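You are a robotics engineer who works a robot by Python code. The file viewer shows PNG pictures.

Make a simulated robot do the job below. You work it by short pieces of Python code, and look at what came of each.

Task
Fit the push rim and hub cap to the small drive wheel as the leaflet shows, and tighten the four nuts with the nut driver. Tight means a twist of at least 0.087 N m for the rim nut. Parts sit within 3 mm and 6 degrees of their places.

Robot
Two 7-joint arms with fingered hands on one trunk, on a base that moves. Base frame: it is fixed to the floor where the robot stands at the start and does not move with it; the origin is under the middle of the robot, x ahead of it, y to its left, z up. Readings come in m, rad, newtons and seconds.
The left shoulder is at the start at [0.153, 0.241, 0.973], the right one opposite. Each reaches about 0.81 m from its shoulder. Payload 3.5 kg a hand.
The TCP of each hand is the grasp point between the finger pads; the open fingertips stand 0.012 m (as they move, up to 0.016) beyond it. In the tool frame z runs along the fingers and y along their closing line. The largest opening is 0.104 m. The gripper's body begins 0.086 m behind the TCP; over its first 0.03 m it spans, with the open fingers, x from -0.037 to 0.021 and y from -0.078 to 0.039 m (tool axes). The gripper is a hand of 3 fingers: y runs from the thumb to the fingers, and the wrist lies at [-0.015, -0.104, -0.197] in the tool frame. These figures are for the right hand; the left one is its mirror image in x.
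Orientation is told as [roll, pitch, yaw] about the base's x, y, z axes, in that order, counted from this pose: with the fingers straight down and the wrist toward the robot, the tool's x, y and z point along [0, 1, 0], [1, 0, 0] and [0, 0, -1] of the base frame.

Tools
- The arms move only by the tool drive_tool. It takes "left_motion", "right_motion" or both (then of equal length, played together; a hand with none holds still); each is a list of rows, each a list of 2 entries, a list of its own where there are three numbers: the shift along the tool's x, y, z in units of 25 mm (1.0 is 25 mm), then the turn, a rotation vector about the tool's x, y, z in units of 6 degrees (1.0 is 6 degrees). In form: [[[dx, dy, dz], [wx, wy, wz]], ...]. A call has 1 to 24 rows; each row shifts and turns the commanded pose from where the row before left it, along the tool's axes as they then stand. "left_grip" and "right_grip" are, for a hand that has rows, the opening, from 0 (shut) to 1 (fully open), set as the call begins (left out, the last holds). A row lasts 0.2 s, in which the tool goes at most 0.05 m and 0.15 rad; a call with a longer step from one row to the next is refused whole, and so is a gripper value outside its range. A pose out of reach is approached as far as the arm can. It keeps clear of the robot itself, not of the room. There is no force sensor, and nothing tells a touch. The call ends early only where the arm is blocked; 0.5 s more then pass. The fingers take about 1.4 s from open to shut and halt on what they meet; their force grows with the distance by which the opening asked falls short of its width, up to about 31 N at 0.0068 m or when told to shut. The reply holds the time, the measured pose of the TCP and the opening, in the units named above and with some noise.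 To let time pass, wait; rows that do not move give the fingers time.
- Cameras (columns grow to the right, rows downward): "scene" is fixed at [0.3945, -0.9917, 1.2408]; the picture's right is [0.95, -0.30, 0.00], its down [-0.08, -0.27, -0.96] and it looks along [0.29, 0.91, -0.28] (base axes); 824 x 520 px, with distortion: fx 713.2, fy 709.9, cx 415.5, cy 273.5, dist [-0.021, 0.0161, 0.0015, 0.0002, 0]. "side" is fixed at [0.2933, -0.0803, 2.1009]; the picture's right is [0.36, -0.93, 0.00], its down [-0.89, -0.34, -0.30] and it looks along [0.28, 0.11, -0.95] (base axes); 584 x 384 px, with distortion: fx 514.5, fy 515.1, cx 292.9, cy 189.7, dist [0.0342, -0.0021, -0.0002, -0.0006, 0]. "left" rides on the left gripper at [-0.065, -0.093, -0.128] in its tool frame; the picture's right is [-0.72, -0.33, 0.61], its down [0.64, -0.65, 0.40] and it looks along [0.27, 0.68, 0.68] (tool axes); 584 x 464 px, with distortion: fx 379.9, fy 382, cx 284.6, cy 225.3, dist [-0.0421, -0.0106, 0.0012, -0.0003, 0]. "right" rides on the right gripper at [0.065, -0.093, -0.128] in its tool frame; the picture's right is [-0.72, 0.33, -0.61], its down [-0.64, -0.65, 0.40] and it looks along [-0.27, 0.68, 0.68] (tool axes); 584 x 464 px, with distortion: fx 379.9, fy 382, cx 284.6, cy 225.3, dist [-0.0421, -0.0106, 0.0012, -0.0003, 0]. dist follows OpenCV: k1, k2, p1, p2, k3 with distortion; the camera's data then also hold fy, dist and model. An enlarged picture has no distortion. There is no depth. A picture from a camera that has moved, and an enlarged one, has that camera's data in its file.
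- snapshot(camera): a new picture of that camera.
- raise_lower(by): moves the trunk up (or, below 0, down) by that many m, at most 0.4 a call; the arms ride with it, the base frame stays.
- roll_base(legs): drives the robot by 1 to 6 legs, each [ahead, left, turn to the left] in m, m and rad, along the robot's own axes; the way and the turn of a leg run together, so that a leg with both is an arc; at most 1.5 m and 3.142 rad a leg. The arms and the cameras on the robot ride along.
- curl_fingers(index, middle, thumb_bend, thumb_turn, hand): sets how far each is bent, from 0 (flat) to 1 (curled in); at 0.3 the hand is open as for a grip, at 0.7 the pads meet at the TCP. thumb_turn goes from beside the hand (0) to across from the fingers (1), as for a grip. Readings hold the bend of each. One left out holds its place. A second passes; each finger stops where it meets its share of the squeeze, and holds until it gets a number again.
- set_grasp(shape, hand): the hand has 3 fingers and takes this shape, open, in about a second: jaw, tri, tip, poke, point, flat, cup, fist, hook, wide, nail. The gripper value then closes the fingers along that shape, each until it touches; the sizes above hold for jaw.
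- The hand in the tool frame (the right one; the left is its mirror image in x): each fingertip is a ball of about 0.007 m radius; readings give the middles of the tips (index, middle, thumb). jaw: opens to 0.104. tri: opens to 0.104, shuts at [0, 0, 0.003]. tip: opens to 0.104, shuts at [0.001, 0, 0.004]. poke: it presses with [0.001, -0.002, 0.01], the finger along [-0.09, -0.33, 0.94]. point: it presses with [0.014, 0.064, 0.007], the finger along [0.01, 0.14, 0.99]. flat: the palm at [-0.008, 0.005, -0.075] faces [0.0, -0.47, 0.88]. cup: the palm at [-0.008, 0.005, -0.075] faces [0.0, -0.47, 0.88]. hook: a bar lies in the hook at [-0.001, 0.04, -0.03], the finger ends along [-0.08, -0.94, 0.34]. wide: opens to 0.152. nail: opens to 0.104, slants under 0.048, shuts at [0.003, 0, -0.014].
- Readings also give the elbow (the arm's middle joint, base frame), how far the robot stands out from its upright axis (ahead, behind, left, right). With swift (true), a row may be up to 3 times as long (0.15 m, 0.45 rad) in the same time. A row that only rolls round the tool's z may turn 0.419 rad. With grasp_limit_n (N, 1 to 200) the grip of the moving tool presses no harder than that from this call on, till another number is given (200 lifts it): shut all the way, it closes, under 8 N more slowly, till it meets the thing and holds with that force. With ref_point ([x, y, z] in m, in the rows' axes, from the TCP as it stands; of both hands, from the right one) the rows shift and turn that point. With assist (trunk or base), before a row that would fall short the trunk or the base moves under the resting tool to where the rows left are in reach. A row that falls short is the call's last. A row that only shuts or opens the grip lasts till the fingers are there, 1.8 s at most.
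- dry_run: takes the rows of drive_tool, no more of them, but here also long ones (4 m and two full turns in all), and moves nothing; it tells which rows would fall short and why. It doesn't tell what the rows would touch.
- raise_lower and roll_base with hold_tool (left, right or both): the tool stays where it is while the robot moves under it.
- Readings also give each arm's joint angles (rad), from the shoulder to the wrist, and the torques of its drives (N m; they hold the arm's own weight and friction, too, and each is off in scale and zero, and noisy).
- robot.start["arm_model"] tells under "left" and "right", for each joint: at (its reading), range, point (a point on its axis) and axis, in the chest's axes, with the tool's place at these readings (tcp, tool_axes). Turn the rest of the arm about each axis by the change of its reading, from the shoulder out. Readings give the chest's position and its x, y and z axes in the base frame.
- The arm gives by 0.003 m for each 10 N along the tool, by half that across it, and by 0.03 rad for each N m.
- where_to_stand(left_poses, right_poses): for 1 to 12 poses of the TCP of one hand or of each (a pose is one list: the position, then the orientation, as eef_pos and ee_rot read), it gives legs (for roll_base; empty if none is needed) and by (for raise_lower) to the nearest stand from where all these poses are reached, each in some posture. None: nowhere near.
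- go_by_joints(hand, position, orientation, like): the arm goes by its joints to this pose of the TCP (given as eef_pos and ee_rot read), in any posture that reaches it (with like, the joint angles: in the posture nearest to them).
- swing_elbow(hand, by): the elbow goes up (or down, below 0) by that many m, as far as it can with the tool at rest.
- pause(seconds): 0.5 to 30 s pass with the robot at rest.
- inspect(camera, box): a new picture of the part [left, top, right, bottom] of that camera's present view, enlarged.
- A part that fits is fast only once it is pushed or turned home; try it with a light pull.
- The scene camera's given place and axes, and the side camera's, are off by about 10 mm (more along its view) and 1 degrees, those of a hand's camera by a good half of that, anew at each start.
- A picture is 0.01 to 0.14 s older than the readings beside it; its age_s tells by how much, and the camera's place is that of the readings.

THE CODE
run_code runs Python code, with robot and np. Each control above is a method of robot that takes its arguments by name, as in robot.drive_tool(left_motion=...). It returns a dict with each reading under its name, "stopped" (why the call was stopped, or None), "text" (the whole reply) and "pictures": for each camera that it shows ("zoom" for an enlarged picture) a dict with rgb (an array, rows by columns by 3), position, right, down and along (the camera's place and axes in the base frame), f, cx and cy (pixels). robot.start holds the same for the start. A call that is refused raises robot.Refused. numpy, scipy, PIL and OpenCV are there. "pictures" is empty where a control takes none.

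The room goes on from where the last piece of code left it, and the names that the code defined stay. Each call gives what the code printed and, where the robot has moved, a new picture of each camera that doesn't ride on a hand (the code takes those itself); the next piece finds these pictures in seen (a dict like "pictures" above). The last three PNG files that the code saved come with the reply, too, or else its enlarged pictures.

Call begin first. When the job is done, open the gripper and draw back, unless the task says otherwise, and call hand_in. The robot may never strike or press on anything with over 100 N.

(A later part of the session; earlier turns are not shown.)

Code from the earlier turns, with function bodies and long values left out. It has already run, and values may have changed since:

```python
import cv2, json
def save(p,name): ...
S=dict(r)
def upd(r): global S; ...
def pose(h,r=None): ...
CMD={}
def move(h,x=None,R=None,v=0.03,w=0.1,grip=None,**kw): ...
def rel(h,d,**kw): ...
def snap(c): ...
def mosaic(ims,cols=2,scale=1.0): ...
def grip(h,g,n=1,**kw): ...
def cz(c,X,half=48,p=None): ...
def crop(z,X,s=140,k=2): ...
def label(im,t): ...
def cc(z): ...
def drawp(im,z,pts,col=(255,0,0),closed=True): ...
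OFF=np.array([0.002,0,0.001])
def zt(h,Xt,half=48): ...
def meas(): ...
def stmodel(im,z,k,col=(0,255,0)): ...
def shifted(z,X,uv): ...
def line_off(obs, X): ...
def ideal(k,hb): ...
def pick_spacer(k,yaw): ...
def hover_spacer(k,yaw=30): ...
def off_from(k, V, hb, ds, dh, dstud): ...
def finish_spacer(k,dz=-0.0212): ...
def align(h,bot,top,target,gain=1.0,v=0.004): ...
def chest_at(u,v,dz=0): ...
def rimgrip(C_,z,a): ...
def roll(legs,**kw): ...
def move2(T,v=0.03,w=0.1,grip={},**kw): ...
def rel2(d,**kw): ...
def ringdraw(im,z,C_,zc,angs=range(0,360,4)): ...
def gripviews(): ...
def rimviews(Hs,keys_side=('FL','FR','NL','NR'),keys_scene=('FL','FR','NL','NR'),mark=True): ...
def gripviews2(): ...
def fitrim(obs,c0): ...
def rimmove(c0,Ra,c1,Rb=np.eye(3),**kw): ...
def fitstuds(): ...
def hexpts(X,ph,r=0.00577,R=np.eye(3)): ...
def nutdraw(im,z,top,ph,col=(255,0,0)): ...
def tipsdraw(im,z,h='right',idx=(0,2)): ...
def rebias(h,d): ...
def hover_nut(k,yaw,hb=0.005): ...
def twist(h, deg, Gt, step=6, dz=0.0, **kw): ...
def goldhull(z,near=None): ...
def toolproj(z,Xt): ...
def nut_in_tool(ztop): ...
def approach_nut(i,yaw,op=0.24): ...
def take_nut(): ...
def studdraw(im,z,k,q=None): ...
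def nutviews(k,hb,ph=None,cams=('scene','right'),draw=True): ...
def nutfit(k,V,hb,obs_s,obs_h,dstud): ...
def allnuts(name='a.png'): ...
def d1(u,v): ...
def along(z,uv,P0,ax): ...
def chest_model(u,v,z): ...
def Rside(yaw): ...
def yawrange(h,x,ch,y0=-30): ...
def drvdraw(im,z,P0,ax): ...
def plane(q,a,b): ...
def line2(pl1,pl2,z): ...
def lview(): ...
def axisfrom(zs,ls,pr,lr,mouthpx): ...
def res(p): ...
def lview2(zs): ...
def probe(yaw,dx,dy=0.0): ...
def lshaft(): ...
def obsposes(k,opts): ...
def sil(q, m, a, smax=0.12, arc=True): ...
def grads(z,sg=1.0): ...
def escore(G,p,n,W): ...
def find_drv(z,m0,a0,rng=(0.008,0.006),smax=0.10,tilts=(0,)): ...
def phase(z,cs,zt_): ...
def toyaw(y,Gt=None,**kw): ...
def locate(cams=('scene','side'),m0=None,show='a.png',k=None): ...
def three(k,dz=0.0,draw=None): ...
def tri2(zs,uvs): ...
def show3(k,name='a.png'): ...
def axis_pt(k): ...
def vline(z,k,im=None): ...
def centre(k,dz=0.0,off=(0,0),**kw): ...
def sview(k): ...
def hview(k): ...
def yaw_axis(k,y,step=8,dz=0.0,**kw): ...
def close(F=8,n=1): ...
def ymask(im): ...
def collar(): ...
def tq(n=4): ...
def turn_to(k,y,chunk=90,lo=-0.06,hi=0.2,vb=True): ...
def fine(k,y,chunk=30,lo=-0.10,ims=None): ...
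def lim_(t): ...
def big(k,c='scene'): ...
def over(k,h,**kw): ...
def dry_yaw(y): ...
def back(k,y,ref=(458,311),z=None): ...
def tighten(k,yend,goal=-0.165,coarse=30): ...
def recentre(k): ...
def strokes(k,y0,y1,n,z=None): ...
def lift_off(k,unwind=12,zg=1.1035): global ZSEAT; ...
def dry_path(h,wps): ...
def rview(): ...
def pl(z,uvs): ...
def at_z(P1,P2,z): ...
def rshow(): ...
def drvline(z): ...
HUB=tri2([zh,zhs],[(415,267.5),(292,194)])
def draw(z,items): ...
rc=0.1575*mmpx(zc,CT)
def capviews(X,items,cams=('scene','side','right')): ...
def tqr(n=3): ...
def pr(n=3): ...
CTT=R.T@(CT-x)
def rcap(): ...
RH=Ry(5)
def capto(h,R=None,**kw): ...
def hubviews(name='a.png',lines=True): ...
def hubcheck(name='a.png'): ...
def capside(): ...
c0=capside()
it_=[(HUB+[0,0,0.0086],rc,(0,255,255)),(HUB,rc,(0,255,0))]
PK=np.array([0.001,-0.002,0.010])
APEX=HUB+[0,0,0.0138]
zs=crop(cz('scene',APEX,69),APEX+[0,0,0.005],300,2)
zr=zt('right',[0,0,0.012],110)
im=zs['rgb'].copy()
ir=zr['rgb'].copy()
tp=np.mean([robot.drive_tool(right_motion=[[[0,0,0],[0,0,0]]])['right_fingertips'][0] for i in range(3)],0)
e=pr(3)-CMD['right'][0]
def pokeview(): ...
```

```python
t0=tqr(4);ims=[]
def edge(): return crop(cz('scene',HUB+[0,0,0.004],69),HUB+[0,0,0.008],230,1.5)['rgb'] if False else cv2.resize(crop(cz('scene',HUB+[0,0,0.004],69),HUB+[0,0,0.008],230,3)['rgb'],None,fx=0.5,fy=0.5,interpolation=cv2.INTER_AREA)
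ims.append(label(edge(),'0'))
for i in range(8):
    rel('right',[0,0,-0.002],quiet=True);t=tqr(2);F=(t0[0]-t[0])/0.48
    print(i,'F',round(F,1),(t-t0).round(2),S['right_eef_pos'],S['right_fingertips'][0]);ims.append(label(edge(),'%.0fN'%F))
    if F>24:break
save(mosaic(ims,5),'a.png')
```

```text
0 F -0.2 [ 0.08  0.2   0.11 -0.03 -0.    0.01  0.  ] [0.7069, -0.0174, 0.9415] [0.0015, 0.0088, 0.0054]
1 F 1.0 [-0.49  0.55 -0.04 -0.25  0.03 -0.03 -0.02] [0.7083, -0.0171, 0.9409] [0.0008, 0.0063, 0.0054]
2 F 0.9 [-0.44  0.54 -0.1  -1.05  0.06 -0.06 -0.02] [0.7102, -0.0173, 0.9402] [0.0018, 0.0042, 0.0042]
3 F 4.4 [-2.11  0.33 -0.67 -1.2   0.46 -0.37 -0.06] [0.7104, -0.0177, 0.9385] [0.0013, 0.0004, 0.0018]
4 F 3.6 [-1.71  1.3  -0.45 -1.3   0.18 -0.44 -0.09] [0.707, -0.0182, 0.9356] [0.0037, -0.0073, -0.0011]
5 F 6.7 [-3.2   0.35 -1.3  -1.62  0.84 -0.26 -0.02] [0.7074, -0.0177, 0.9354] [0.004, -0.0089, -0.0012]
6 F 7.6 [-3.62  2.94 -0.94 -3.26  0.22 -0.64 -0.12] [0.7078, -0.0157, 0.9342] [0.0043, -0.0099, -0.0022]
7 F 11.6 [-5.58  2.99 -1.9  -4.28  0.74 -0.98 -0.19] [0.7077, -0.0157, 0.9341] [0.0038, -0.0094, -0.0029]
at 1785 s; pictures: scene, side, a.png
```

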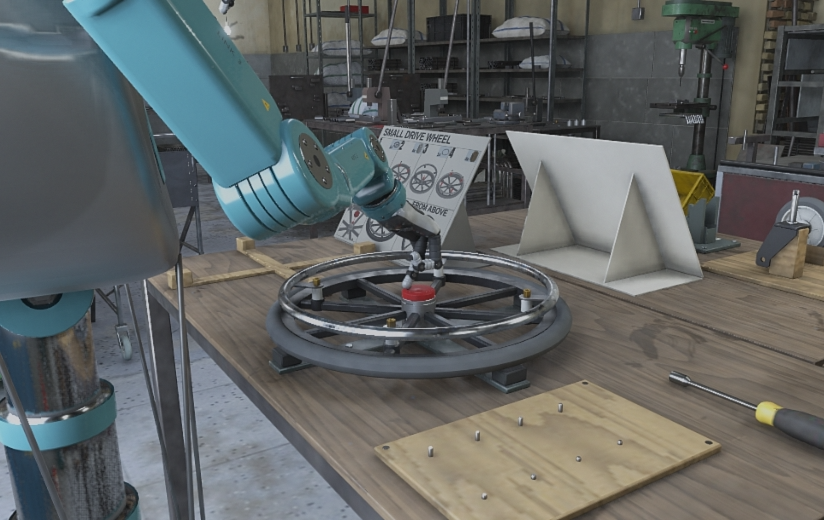

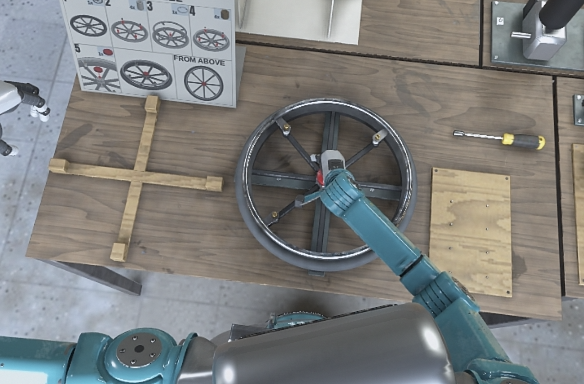

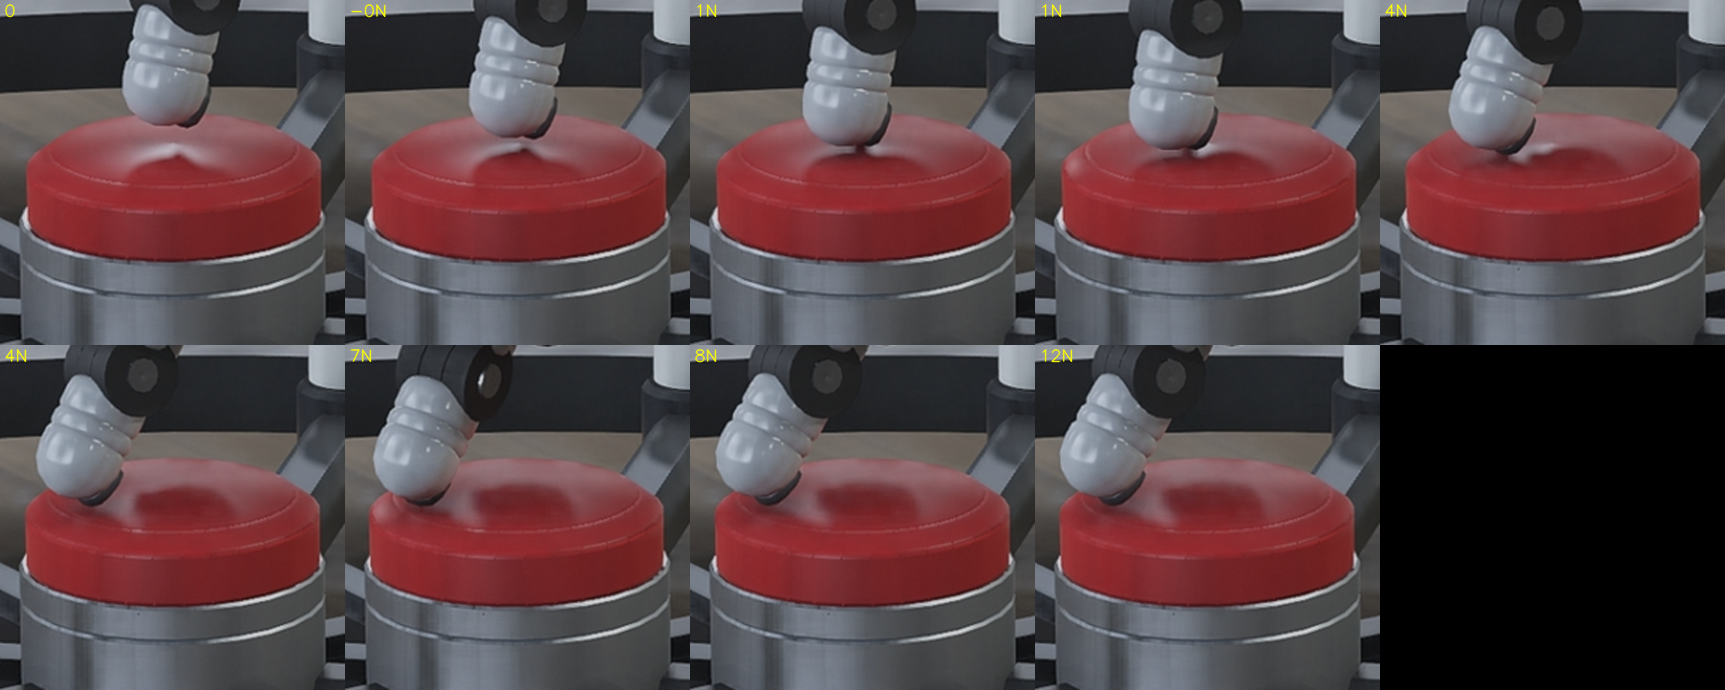

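```python
rel('right',[0,0,0.02],v=0.004,quiet=True);rel('right',[0,0,0.04],v=0.01,quiet=True)
c1=capside()
r=upd(robot.set_grasp(shape='tri',hand='right'));grip('right',0.0,n=2,grasp_limit_n=200);print(S['right_fingertips'],S['right_finger_gap'])
tp=np.mean(S['right_fingertips'],0);tp[1]=(S['right_fingertips'][0][1]+S['right_fingertips'][1][1])/4+S['right_fingertips'][2][1]/2;print(tp)
e=pr(3)-CMD['right'][0]
move('right',APEX+[0,0,0.007+0.004]-RH@(tp+OFF)-e*0.5,RH,v=0.008)
save(mosaic(list(pokeview()),2),'a.png');save(mosaic([c0,c1],2),'b.png')
```

```text
[[0.0037, 0.0375, 0.0043], [-0.0092, 0.0029, 0.0043], [0.0248, 0.0481, -0.032]] 0.0058
[ 0.0064  0.0341 -0.0078]
right at [ 0.6907 -0.0288  0.9382] [0.006, -0.023, 0.33] err mm [3.4 2.8 7.1] deg [ 0.75 -1.13 -0.09] gap 0.005
at 1799 s; pictures: scene, side, a.png, b.png
```

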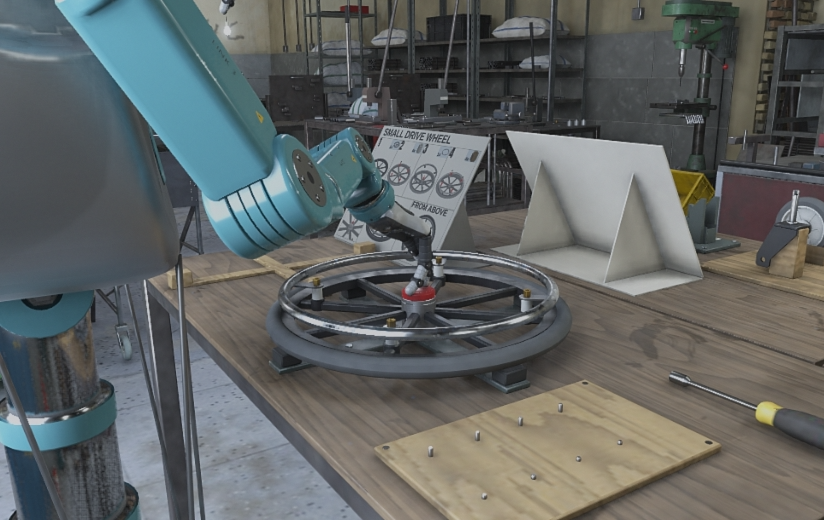

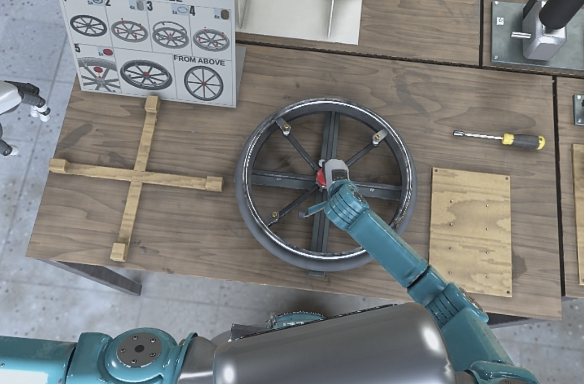

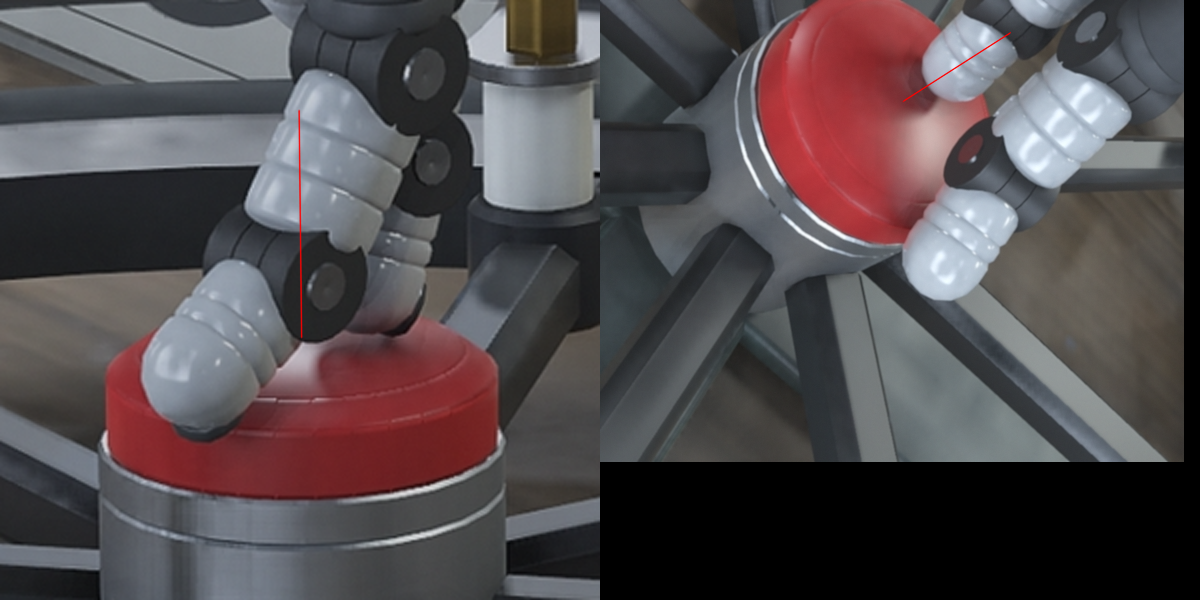

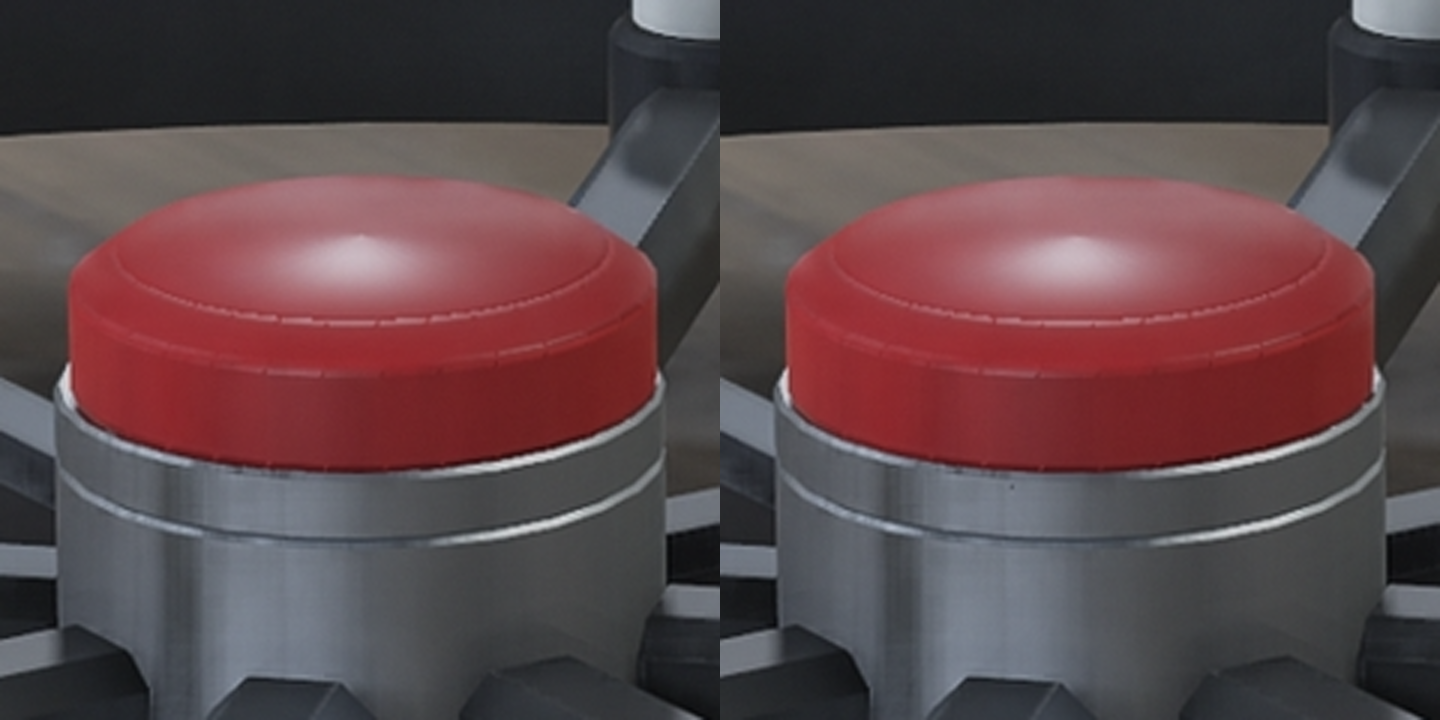

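```python
print(tqr(2).round(2),t0.round(2))
rel('right',[0,0,0.025],v=0.005,quiet=True);rel('right',[0,0,0.07],v=0.012)
grip('right',1.0,n=6);print(S['right_fingertips'],S['right_bend'])
zr=snap('right');c2=capside()
save(mosaic([zr['rgb'],c2],2),'a.png')
```

```text
[ 1.92 -1.21 -0.49  0.79  1.4  -1.1  -0.21] [ 9.46 -4.16  2.09  5.13 -0.34  0.36  0.  ]
right at [ 0.6869 -0.0331  1.025 ] [0.002, 0.001, 0.33] err mm [-0.4 -1.5 -1.1] deg [ 0.09  0.09 -0.09] gap 0.0
[[-0.0006, 0.0594, 0.0013], [-0.0114, 0.0593, 0.0036], [0.0131, 0.0459, -0.0407]] [0.3, 0.3, 1.0, 0.0]
at 1812 s; pictures: scene, side, a.png
```

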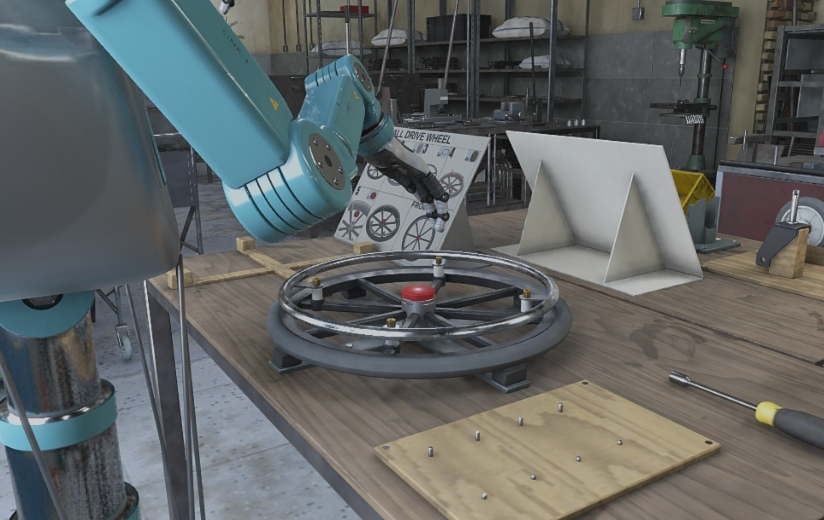

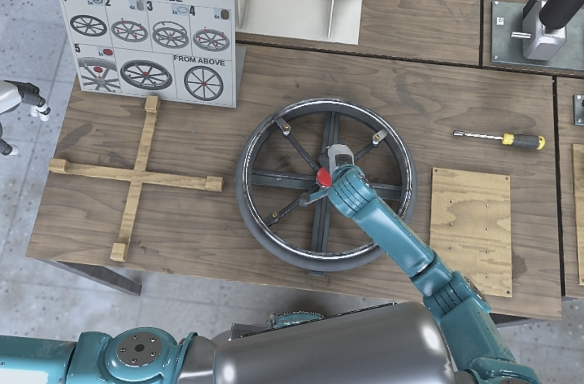

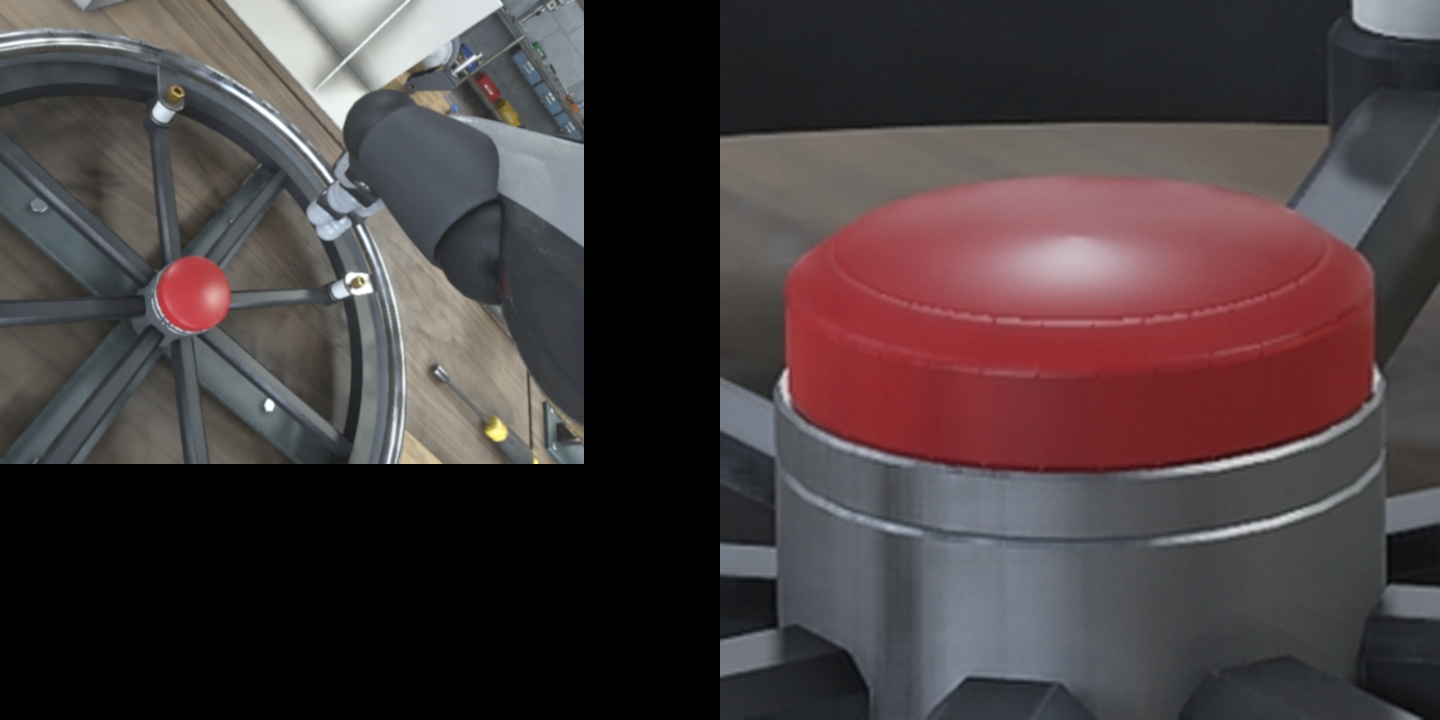

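```python
r=upd(robot.set_grasp(shape='flat',hand='right'));print(S['right_fingertips'],S['right_bend'])
r=upd(robot.pause(seconds=0.7));print(S['right_fingertips'],S['right_bend'])
z=cz('scene',CMD['right'][0]+[0,0,0.04],90);save(z['rgb'],'a.png')
```

```text
[[0.0116, 0.0938, -0.0206], [-0.0099, 0.1027, -0.016], [0.0471, 0.0521, -0.0449]] [0.01, 0.03, 0.33, 0.13]
[[0.0111, 0.0936, -0.0207], [-0.0096, 0.1064, -0.0191], [0.0401, 0.0558, -0.0465]] [0.02, 0.0, 0.7, 0.0]
at 1815 s; pictures: scene, side, a.png
```

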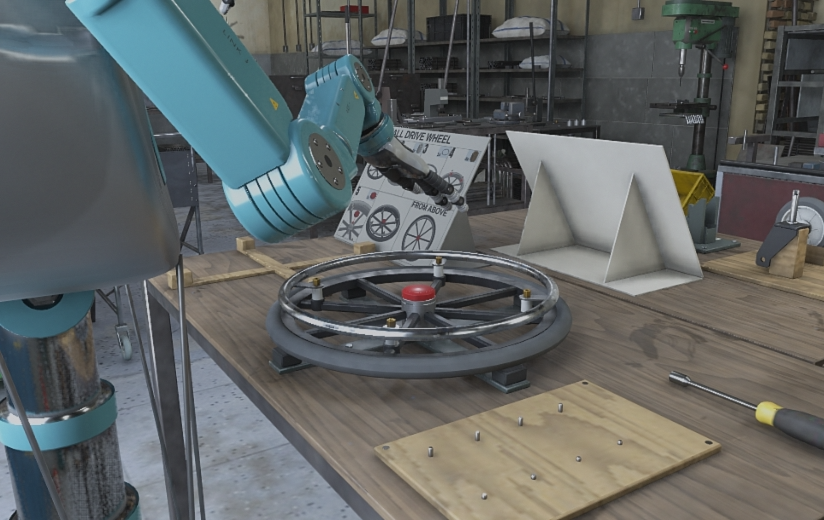

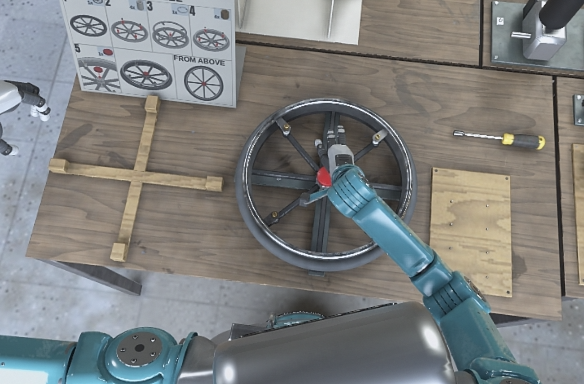

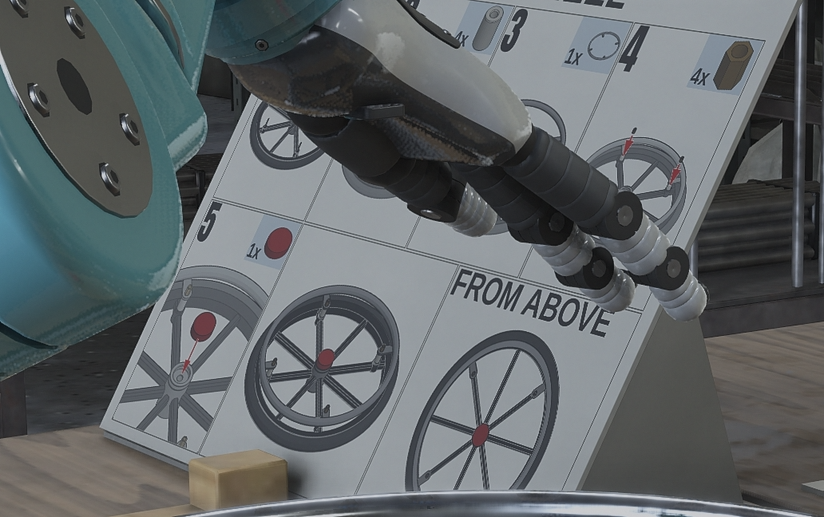

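```python
r=upd(robot.curl_fingers(thumb_bend=0.0,hand='right'));print(S['right_fingertips'],S['right_bend'])
r=upd(robot.curl_fingers(thumb_bend=0.05,thumb_turn=1.0,hand='right'));print(S['right_fingertips'],S['right_bend'])
r=upd(robot.pause(seconds=1.0));print(S['right_fingertips'],S['right_bend'])
if S['right_bend'][3]>0.85:
    r=upd(robot.set_grasp(shape='tri',hand='right'));print(S['right_fingertips'],S['right_bend'])
    grip('right',0.0,n=2,grasp_limit_n=200);print(S['right_fingertips'],S['right_finger_gap'])
z=cz('scene',CMD['right'][0]+[0,0,0.04],90);save(z['rgb'],'a.png')
```

```text
[[0.0111, 0.0936, -0.0207], [-0.0096, 0.1064, -0.0191], [0.1056, -0.0134, -0.0726]] [0.02, 0.0, 0.33, 0.06]
[[0.0111, 0.0936, -0.0207], [-0.0096, 0.1064, -0.0191], [0.0717, -0.0724, -0.0301]] [0.02, 0.0, 0.08, 0.49]
[[0.0107, 0.0935, -0.0201], [-0.0096, 0.1064, -0.0191], [0.0118, -0.0746, -0.0049]] [0.01, 0.0, 0.15, 0.91]
[[0.0085, 0.0588, 0.0023], [-0.0081, 0.0605, 0.004], [0.0009, -0.0602, 0.0012]] [0.29, 0.29, 0.25, 0.99]
[[0.0088, 0.0012, 0.0024], [-0.009, -0.0006, 0.002], [-0.0002, -0.0011, 0.0011]] 0.0
at 1824 s; pictures: scene, side, a.png
```

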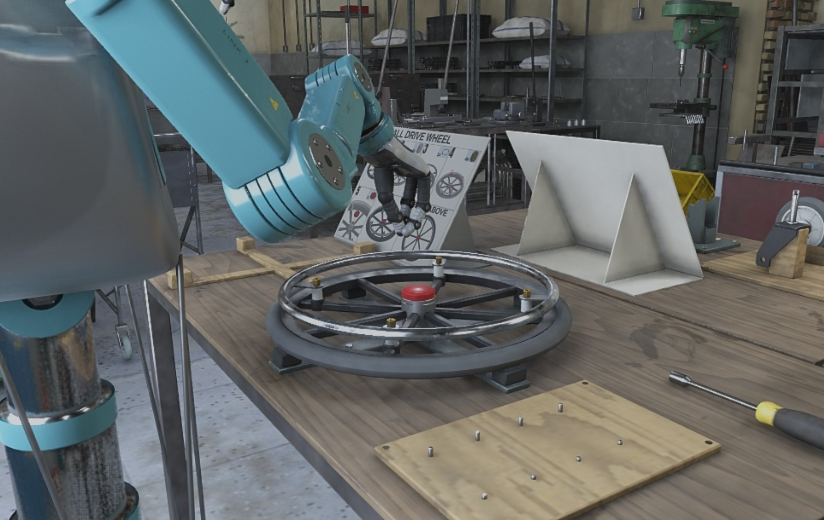

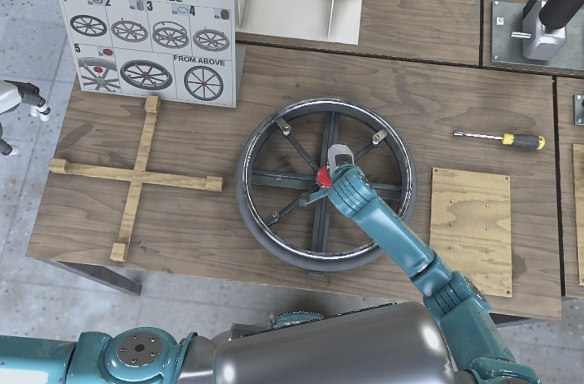

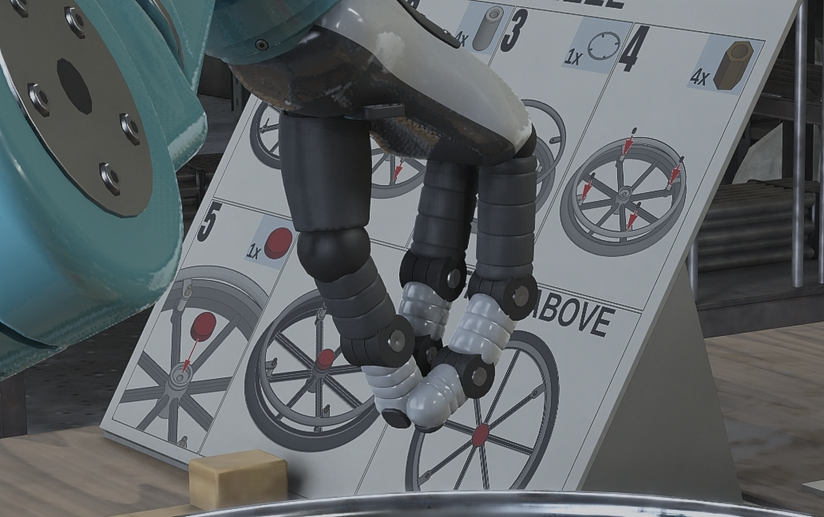

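```python
r=upd(robot.set_grasp(shape='jaw',hand='right'));grip('right',0.0,n=2,grasp_limit_n=200);T=np.array(S['right_fingertips']);print(T,S['right_finger_gap'])
assert np.abs(T[:,:2]).max()<0.014 and np.abs(T[:,2]-0.003).max()<0.004
tp=np.array([T[:,0].mean(),(T[0,1]+T[1,1])/4+T[2,1]/2,T[:,2].max()]);print(tp)
e=pr(3)-CMD['right'][0]
move('right',APEX+[0,0,0.04]-RH@(tp+OFF)-e*0.5,RH,v=0.012,quiet=True)
move('right',APEX+[0,0,0.007+0.005]-RH@(tp+OFF)-e*0.5,RH,v=0.006)
save(mosaic(list(pokeview()),2),'a.png')
```

```text
[[ 0.0063  0.0478  0.0057]
 [-0.0114  0.0018  0.0032]
 [ 0.0013  0.0002  0.0018]] 0.021
Traceback (most recent call last):
  File "code238", line 2, in <module>
    assert np.abs(T[:,:2]).max()<0.014 and np.abs(T[:,2]-0.003).max()<0.004
           ^^^^^^^^^^^^^^^^^^^^^^^^^^^^^^^^^^^^^^^^^^^^^^^^^^^^^^^^^^^^^^^^
AssertionError
at 1831 s; pictures: scene, side
```

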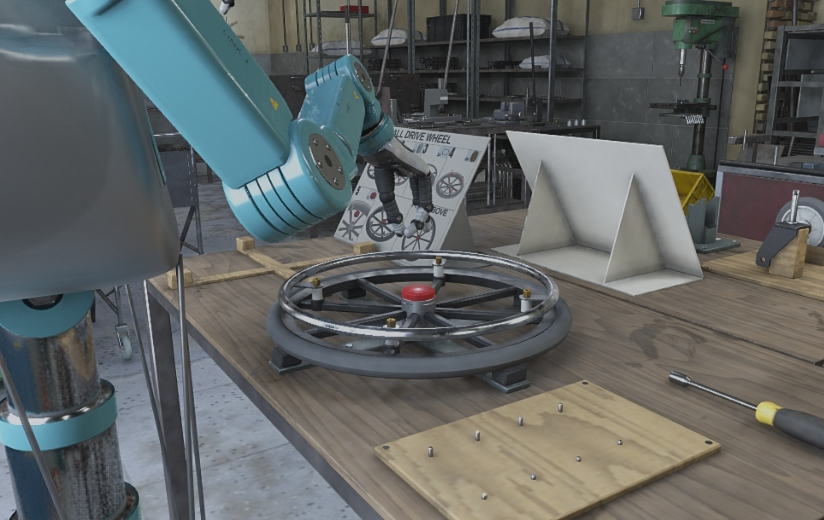

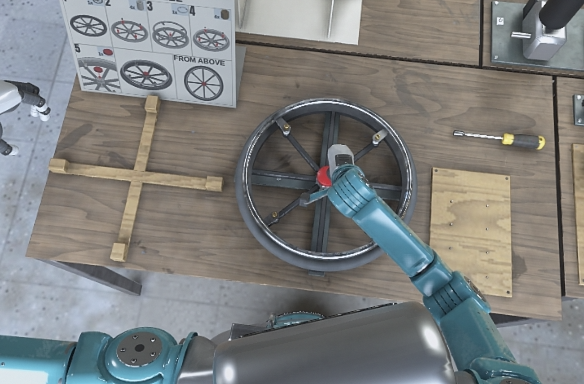

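```python
grip('right',1.0,n=8);print(S['right_fingertips'],S['right_bend'])
grip('right',0.3,n=4);print(S['right_fingertips'],S['right_bend'])
grip('right',0.0,n=4);T=np.array(S['right_fingertips']);print(T,S['right_finger_gap'])
z=cz('scene',CMD['right'][0]+[0,0,0.04],90);save(z['rgb'],'a.png')
```

```text
[[0.0063, 0.0574, 0.0024], [-0.0109, 0.0593, 0.0041], [-0.0001, -0.0604, 0.002]] [0.32, 0.3, 0.3, 0.97]
[[0.0062, 0.0224, 0.0045], [-0.0111, 0.0219, 0.0041], [-0.0001, -0.0228, 0.0032]] [0.58, 0.58, 0.58, 1.0]
[[ 0.0057  0.0049  0.0044]
 [-0.0094 -0.0007  0.0024]
 [ 0.0008 -0.0002  0.001 ]] 0.0001
at 1840 s; pictures: scene, side, a.png
```

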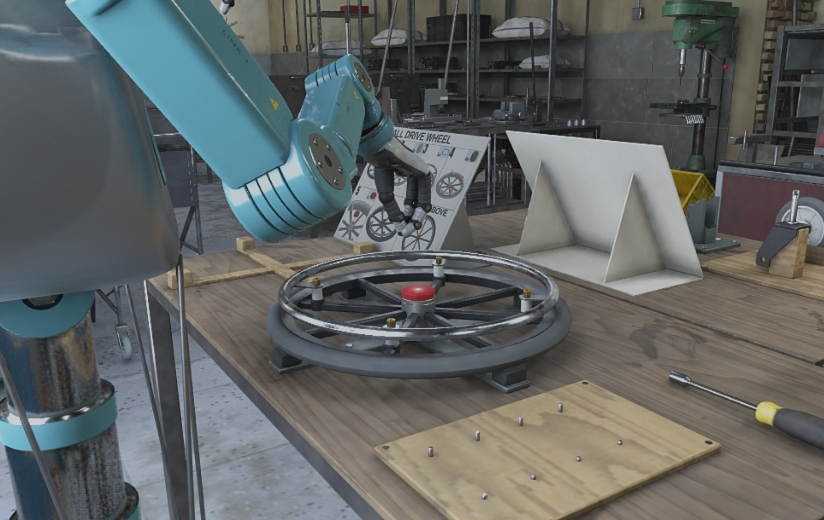

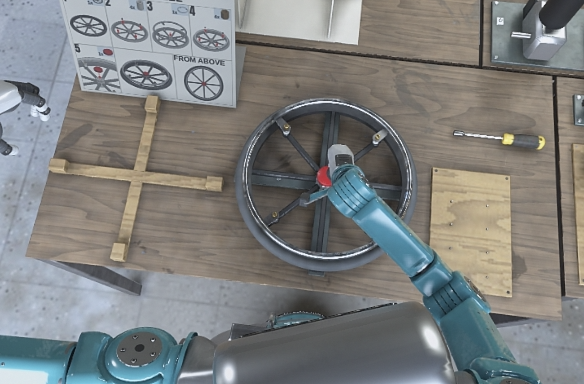

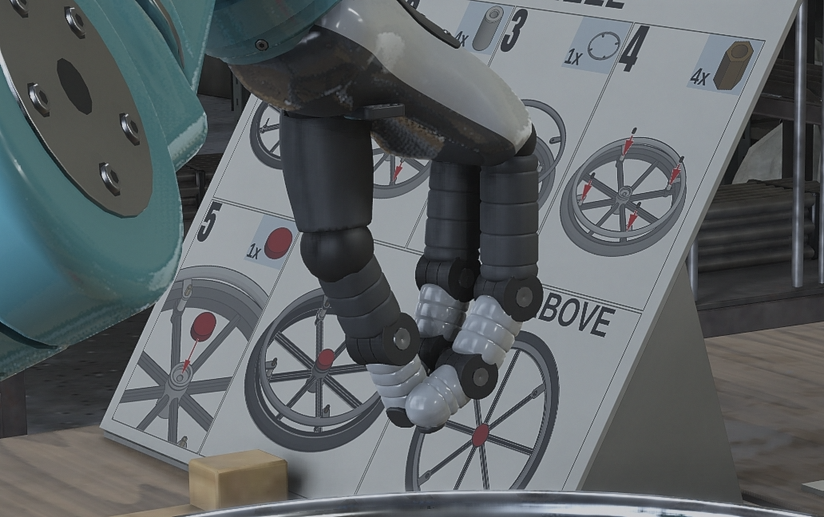

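```python
assert np.abs(T[:,:2]).max()<0.014
tp=np.array([-0.001,0.0015,0.0044])
e=pr(3)-CMD['right'][0]
move('right',APEX+[0,0,0.04]-RH@(tp+OFF)-e*0.5,RH,v=0.012,quiet=True)
move('right',APEX+[0,0,0.007+0.005]-RH@(tp+OFF)-e*0.5,RH,v=0.006)
save(mosaic(list(pokeview()),2),'a.png');print(S['right_fingertips'])
```

```text
right at [ 0.7141 -0.0135  0.9432] [0.001, 0.004, 0.33] err mm [-0.9 -0.9 -1.5] deg [-0.02  0.24 -0.09] gap 0.0001
[[0.0057, 0.0049, 0.0044], [-0.0094, -0.0007, 0.0024], [0.0008, -0.0002, 0.001]]
at 1844 s; pictures: scene, side, a.png
```

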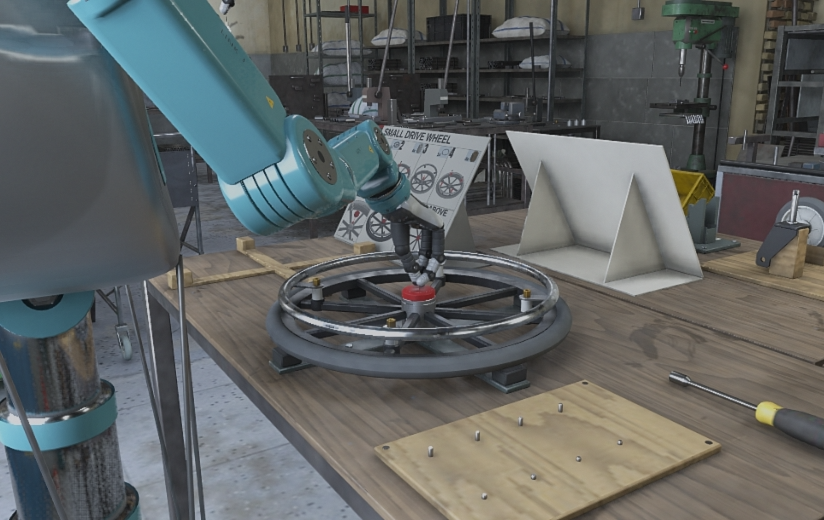

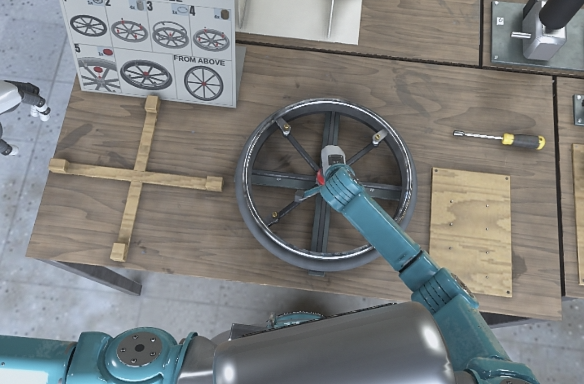

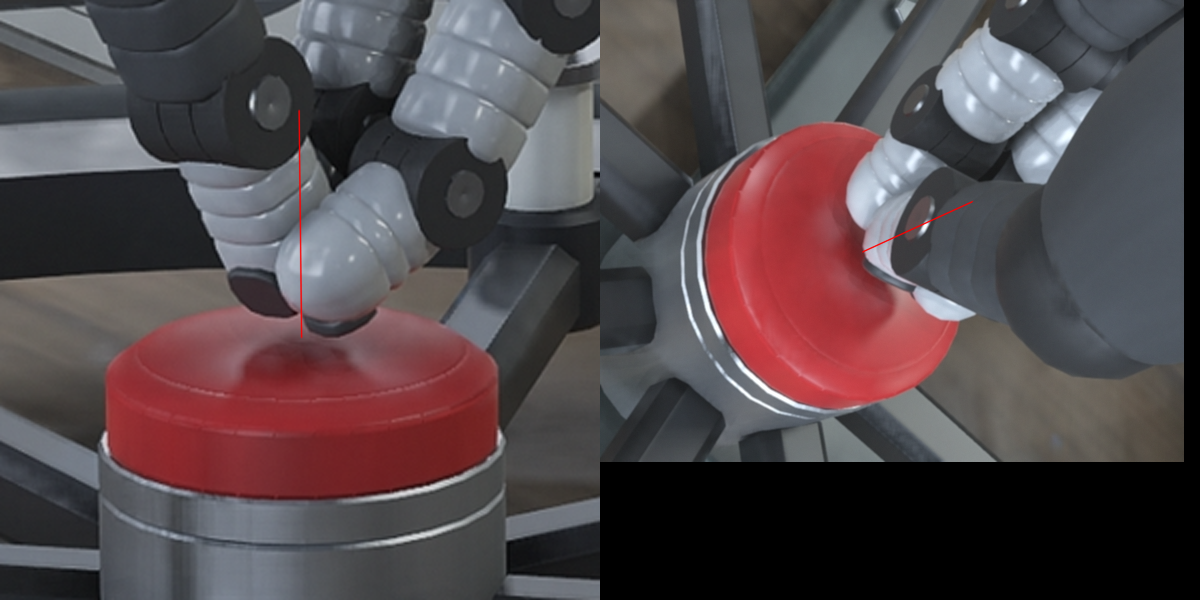

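```python
t0=tqr(4);ims=[label(edge(),'0')]
for i in range(10):
    rel('right',[0,0,-0.002],quiet=True);t=tqr(2);F=(t0[0]-t[0])/0.48;T=np.array(S['right_fingertips'])
    print(i,'F',round(F,1),(t-t0).round(2),S['right_eef_pos'],((pose('right')[0]-CMD['right'][0])*1e3).round(1),T.round(3).tolist());ims.append(label(edge(),'%.0fN'%F))
    if F>27 or np.abs(T[:,:2]).max()>0.017 or (pose('right')[0]-CMD['right'][0])[2]>0.0085:break
save(mosaic(ims[-10:],5),'a.png')
```

```text
0 F -0.1 [ 0.07  0.06 -0.07 -0.08  0.    0.    0.  ] [0.7148, -0.0128, 0.9401] [-0.2 -0.2 -2.6] [[0.006, 0.005, 0.004], [-0.009, -0.001, 0.002], [0.001, -0.0, 0.001]]
1 F 2.1 [-1.02 -0.02 -0.5  -0.34  0.27 -0.05 -0.01] [0.7146, -0.0117, 0.9399] [-0.4  0.9 -0.8] [[0.006, 0.005, 0.004], [-0.009, -0.001, 0.002], [0.001, -0.0, 0.001]]
2 F 5.6 [-2.68  1.23 -0.86 -1.8   0.38 -0.42 -0.08] [0.7146, -0.0117, 0.9398] [-0.4  0.9  1.1] [[0.006, 0.005, 0.004], [-0.009, -0.001, 0.002], [0.001, -0.0, 0.001]]
3 F 6.1 [-2.9   0.69 -1.12 -2.24  0.54 -0.22 -0.03] [0.7148, -0.0116, 0.9397] [-0.2  1.   3. ] [[0.006, 0.005, 0.004], [-0.009, -0.001, 0.002], [0.001, -0.0, 0.001]]
4 F 10.2 [-4.9   1.27 -1.85 -3.07  0.97 -0.51 -0.07] [0.7148, -0.0115, 0.9396] [-0.2  1.1  4.9] [[0.006, 0.005, 0.004], [-0.009, -0.001, 0.002], [0.001, -0.0, 0.001]]
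5 F 12.7 [-6.12  1.17 -2.4  -4.27  1.21 -0.58 -0.08] [0.715, -0.0114, 0.9394] [0.  1.2 6.7] [[0.006, 0.005, 0.004], [-0.009, -0.001, 0.002], [0.001, -0.0, 0.001]]
6 F 15.3 [-7.34  1.7  -2.83 -4.89  1.47 -0.62 -0.07] [0.7155, -0.0123, 0.9389] [0.5 0.3 8.2] [[0.006, 0.004, 0.003], [-0.009, -0.001, 0.002], [0.001, -0.0, 0.001]]
7 F 16.6 [-7.96  1.76 -2.95 -5.42  1.54 -0.61 -0.09] [0.7158, -0.0121, 0.9388] [ 0.8  0.5 10.1] [[0.006, 0.004, 0.003], [-0.009, -0.001, 0.002], [0.001, -0.0, 0.001]]
at 1854 s; pictures: scene, side, a.png
```

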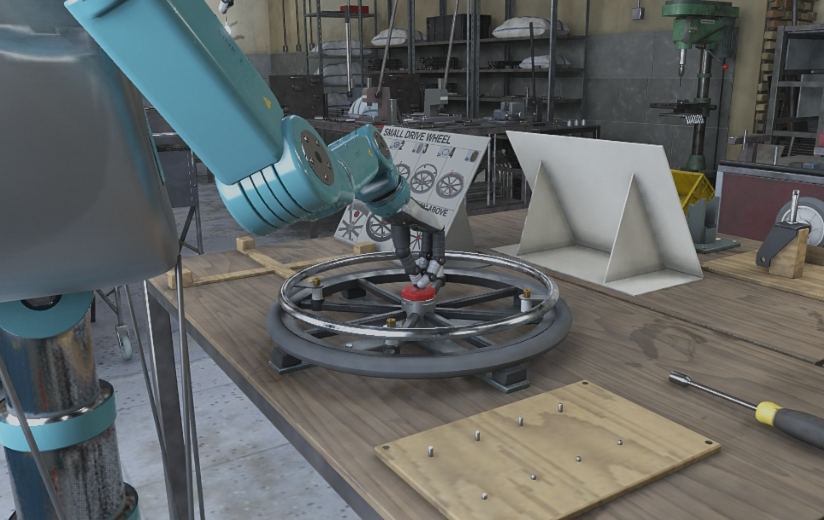

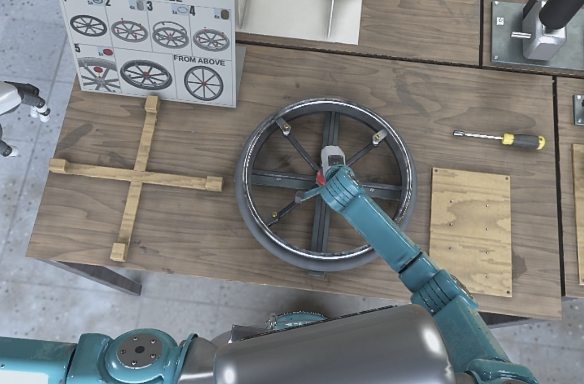

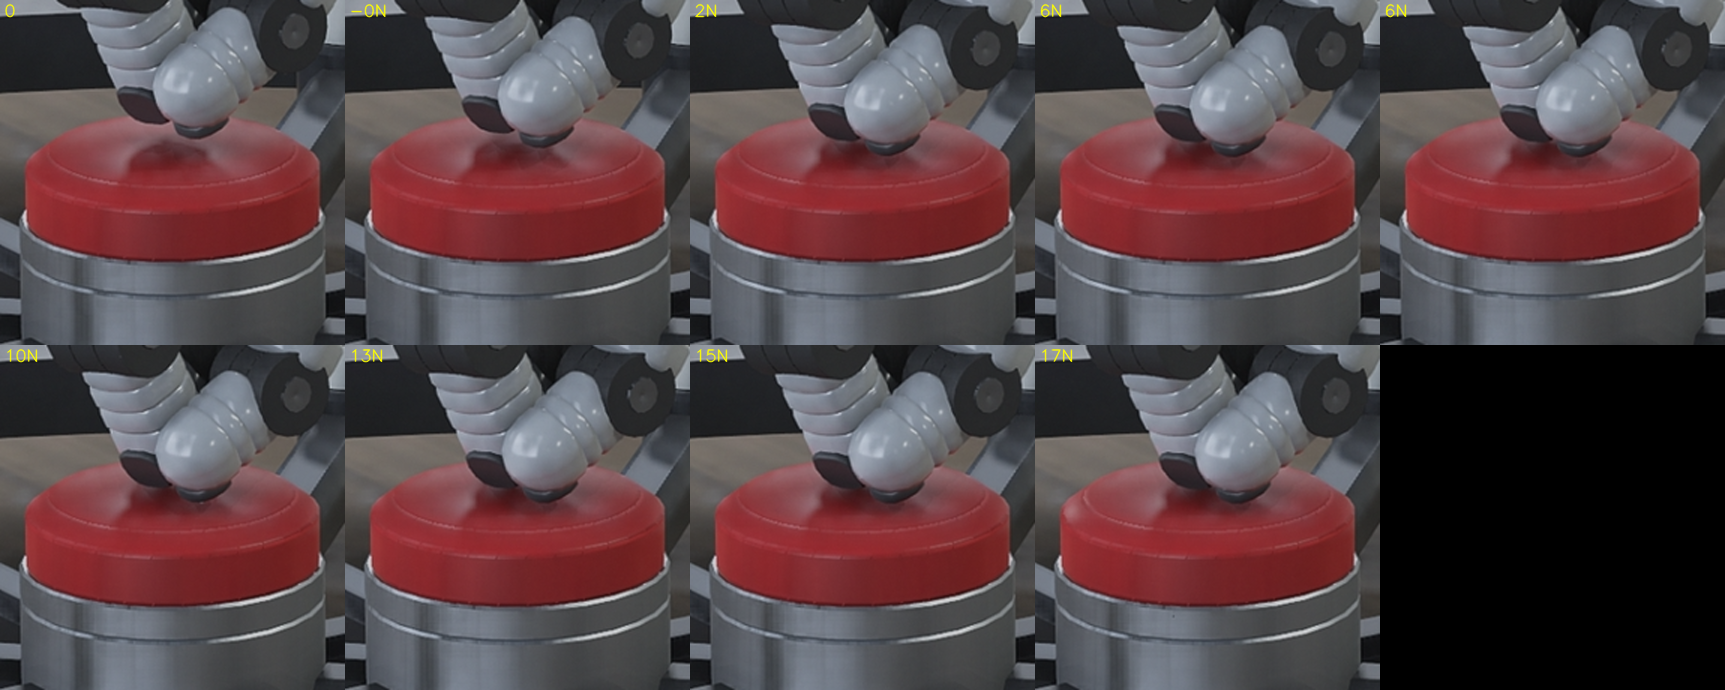

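```python
rel('right',[0,0,0.012],v=0.004,quiet=True);rel('right',[0,0,0.035],v=0.01,quiet=True)
grip('right',1.0,n=7)
r=upd(robot.set_grasp(shape='tri',hand='right'));grip('right',0.62,n=4);T=np.array(S['right_fingertips']);print(T)
assert T[2,1]<-0.035 and T[:2,1].min()>0.035
c3=capside()
e=pr(3)-CMD['right'][0]
move('right',HUB+[0,0,0.0086+0.002+0.02]-RH@CTT-e*0.5,RH,v=0.01,quiet=True)
move('right',HUB+[0,0,0.0086+0.002]-RH@CTT-e*0.5,RH,v=0.005)
grip('right',0.0,n=1,grasp_limit_n=6);print(S['right_finger_gap'],S['right_fingertips'])
c4=capside();t0=tqr(4);print(t0.round(2))
save(mosaic([c3,c4],2),'a.png')
```

```text
[[ 0.0082  0.0389  0.0041]
 [-0.0089  0.0396  0.0035]
 [ 0.0003 -0.0395  0.0037]]
right at [ 0.7181 -0.011   0.9243] [0.001, 0.001, 0.332] err mm [ 1.3  1.2 -0.2] deg [0.04 0.07 0.02] gap 0.0651
0.0432 [[0.0086, 0.0264, 0.0041], [-0.0088, 0.028, 0.0037], [0.0001, -0.032, 0.0027]]
[ 9.01 -4.65  1.71  5.02 -0.04  0.14 -0.03]
at 1872 s; pictures: scene, side, a.png
```

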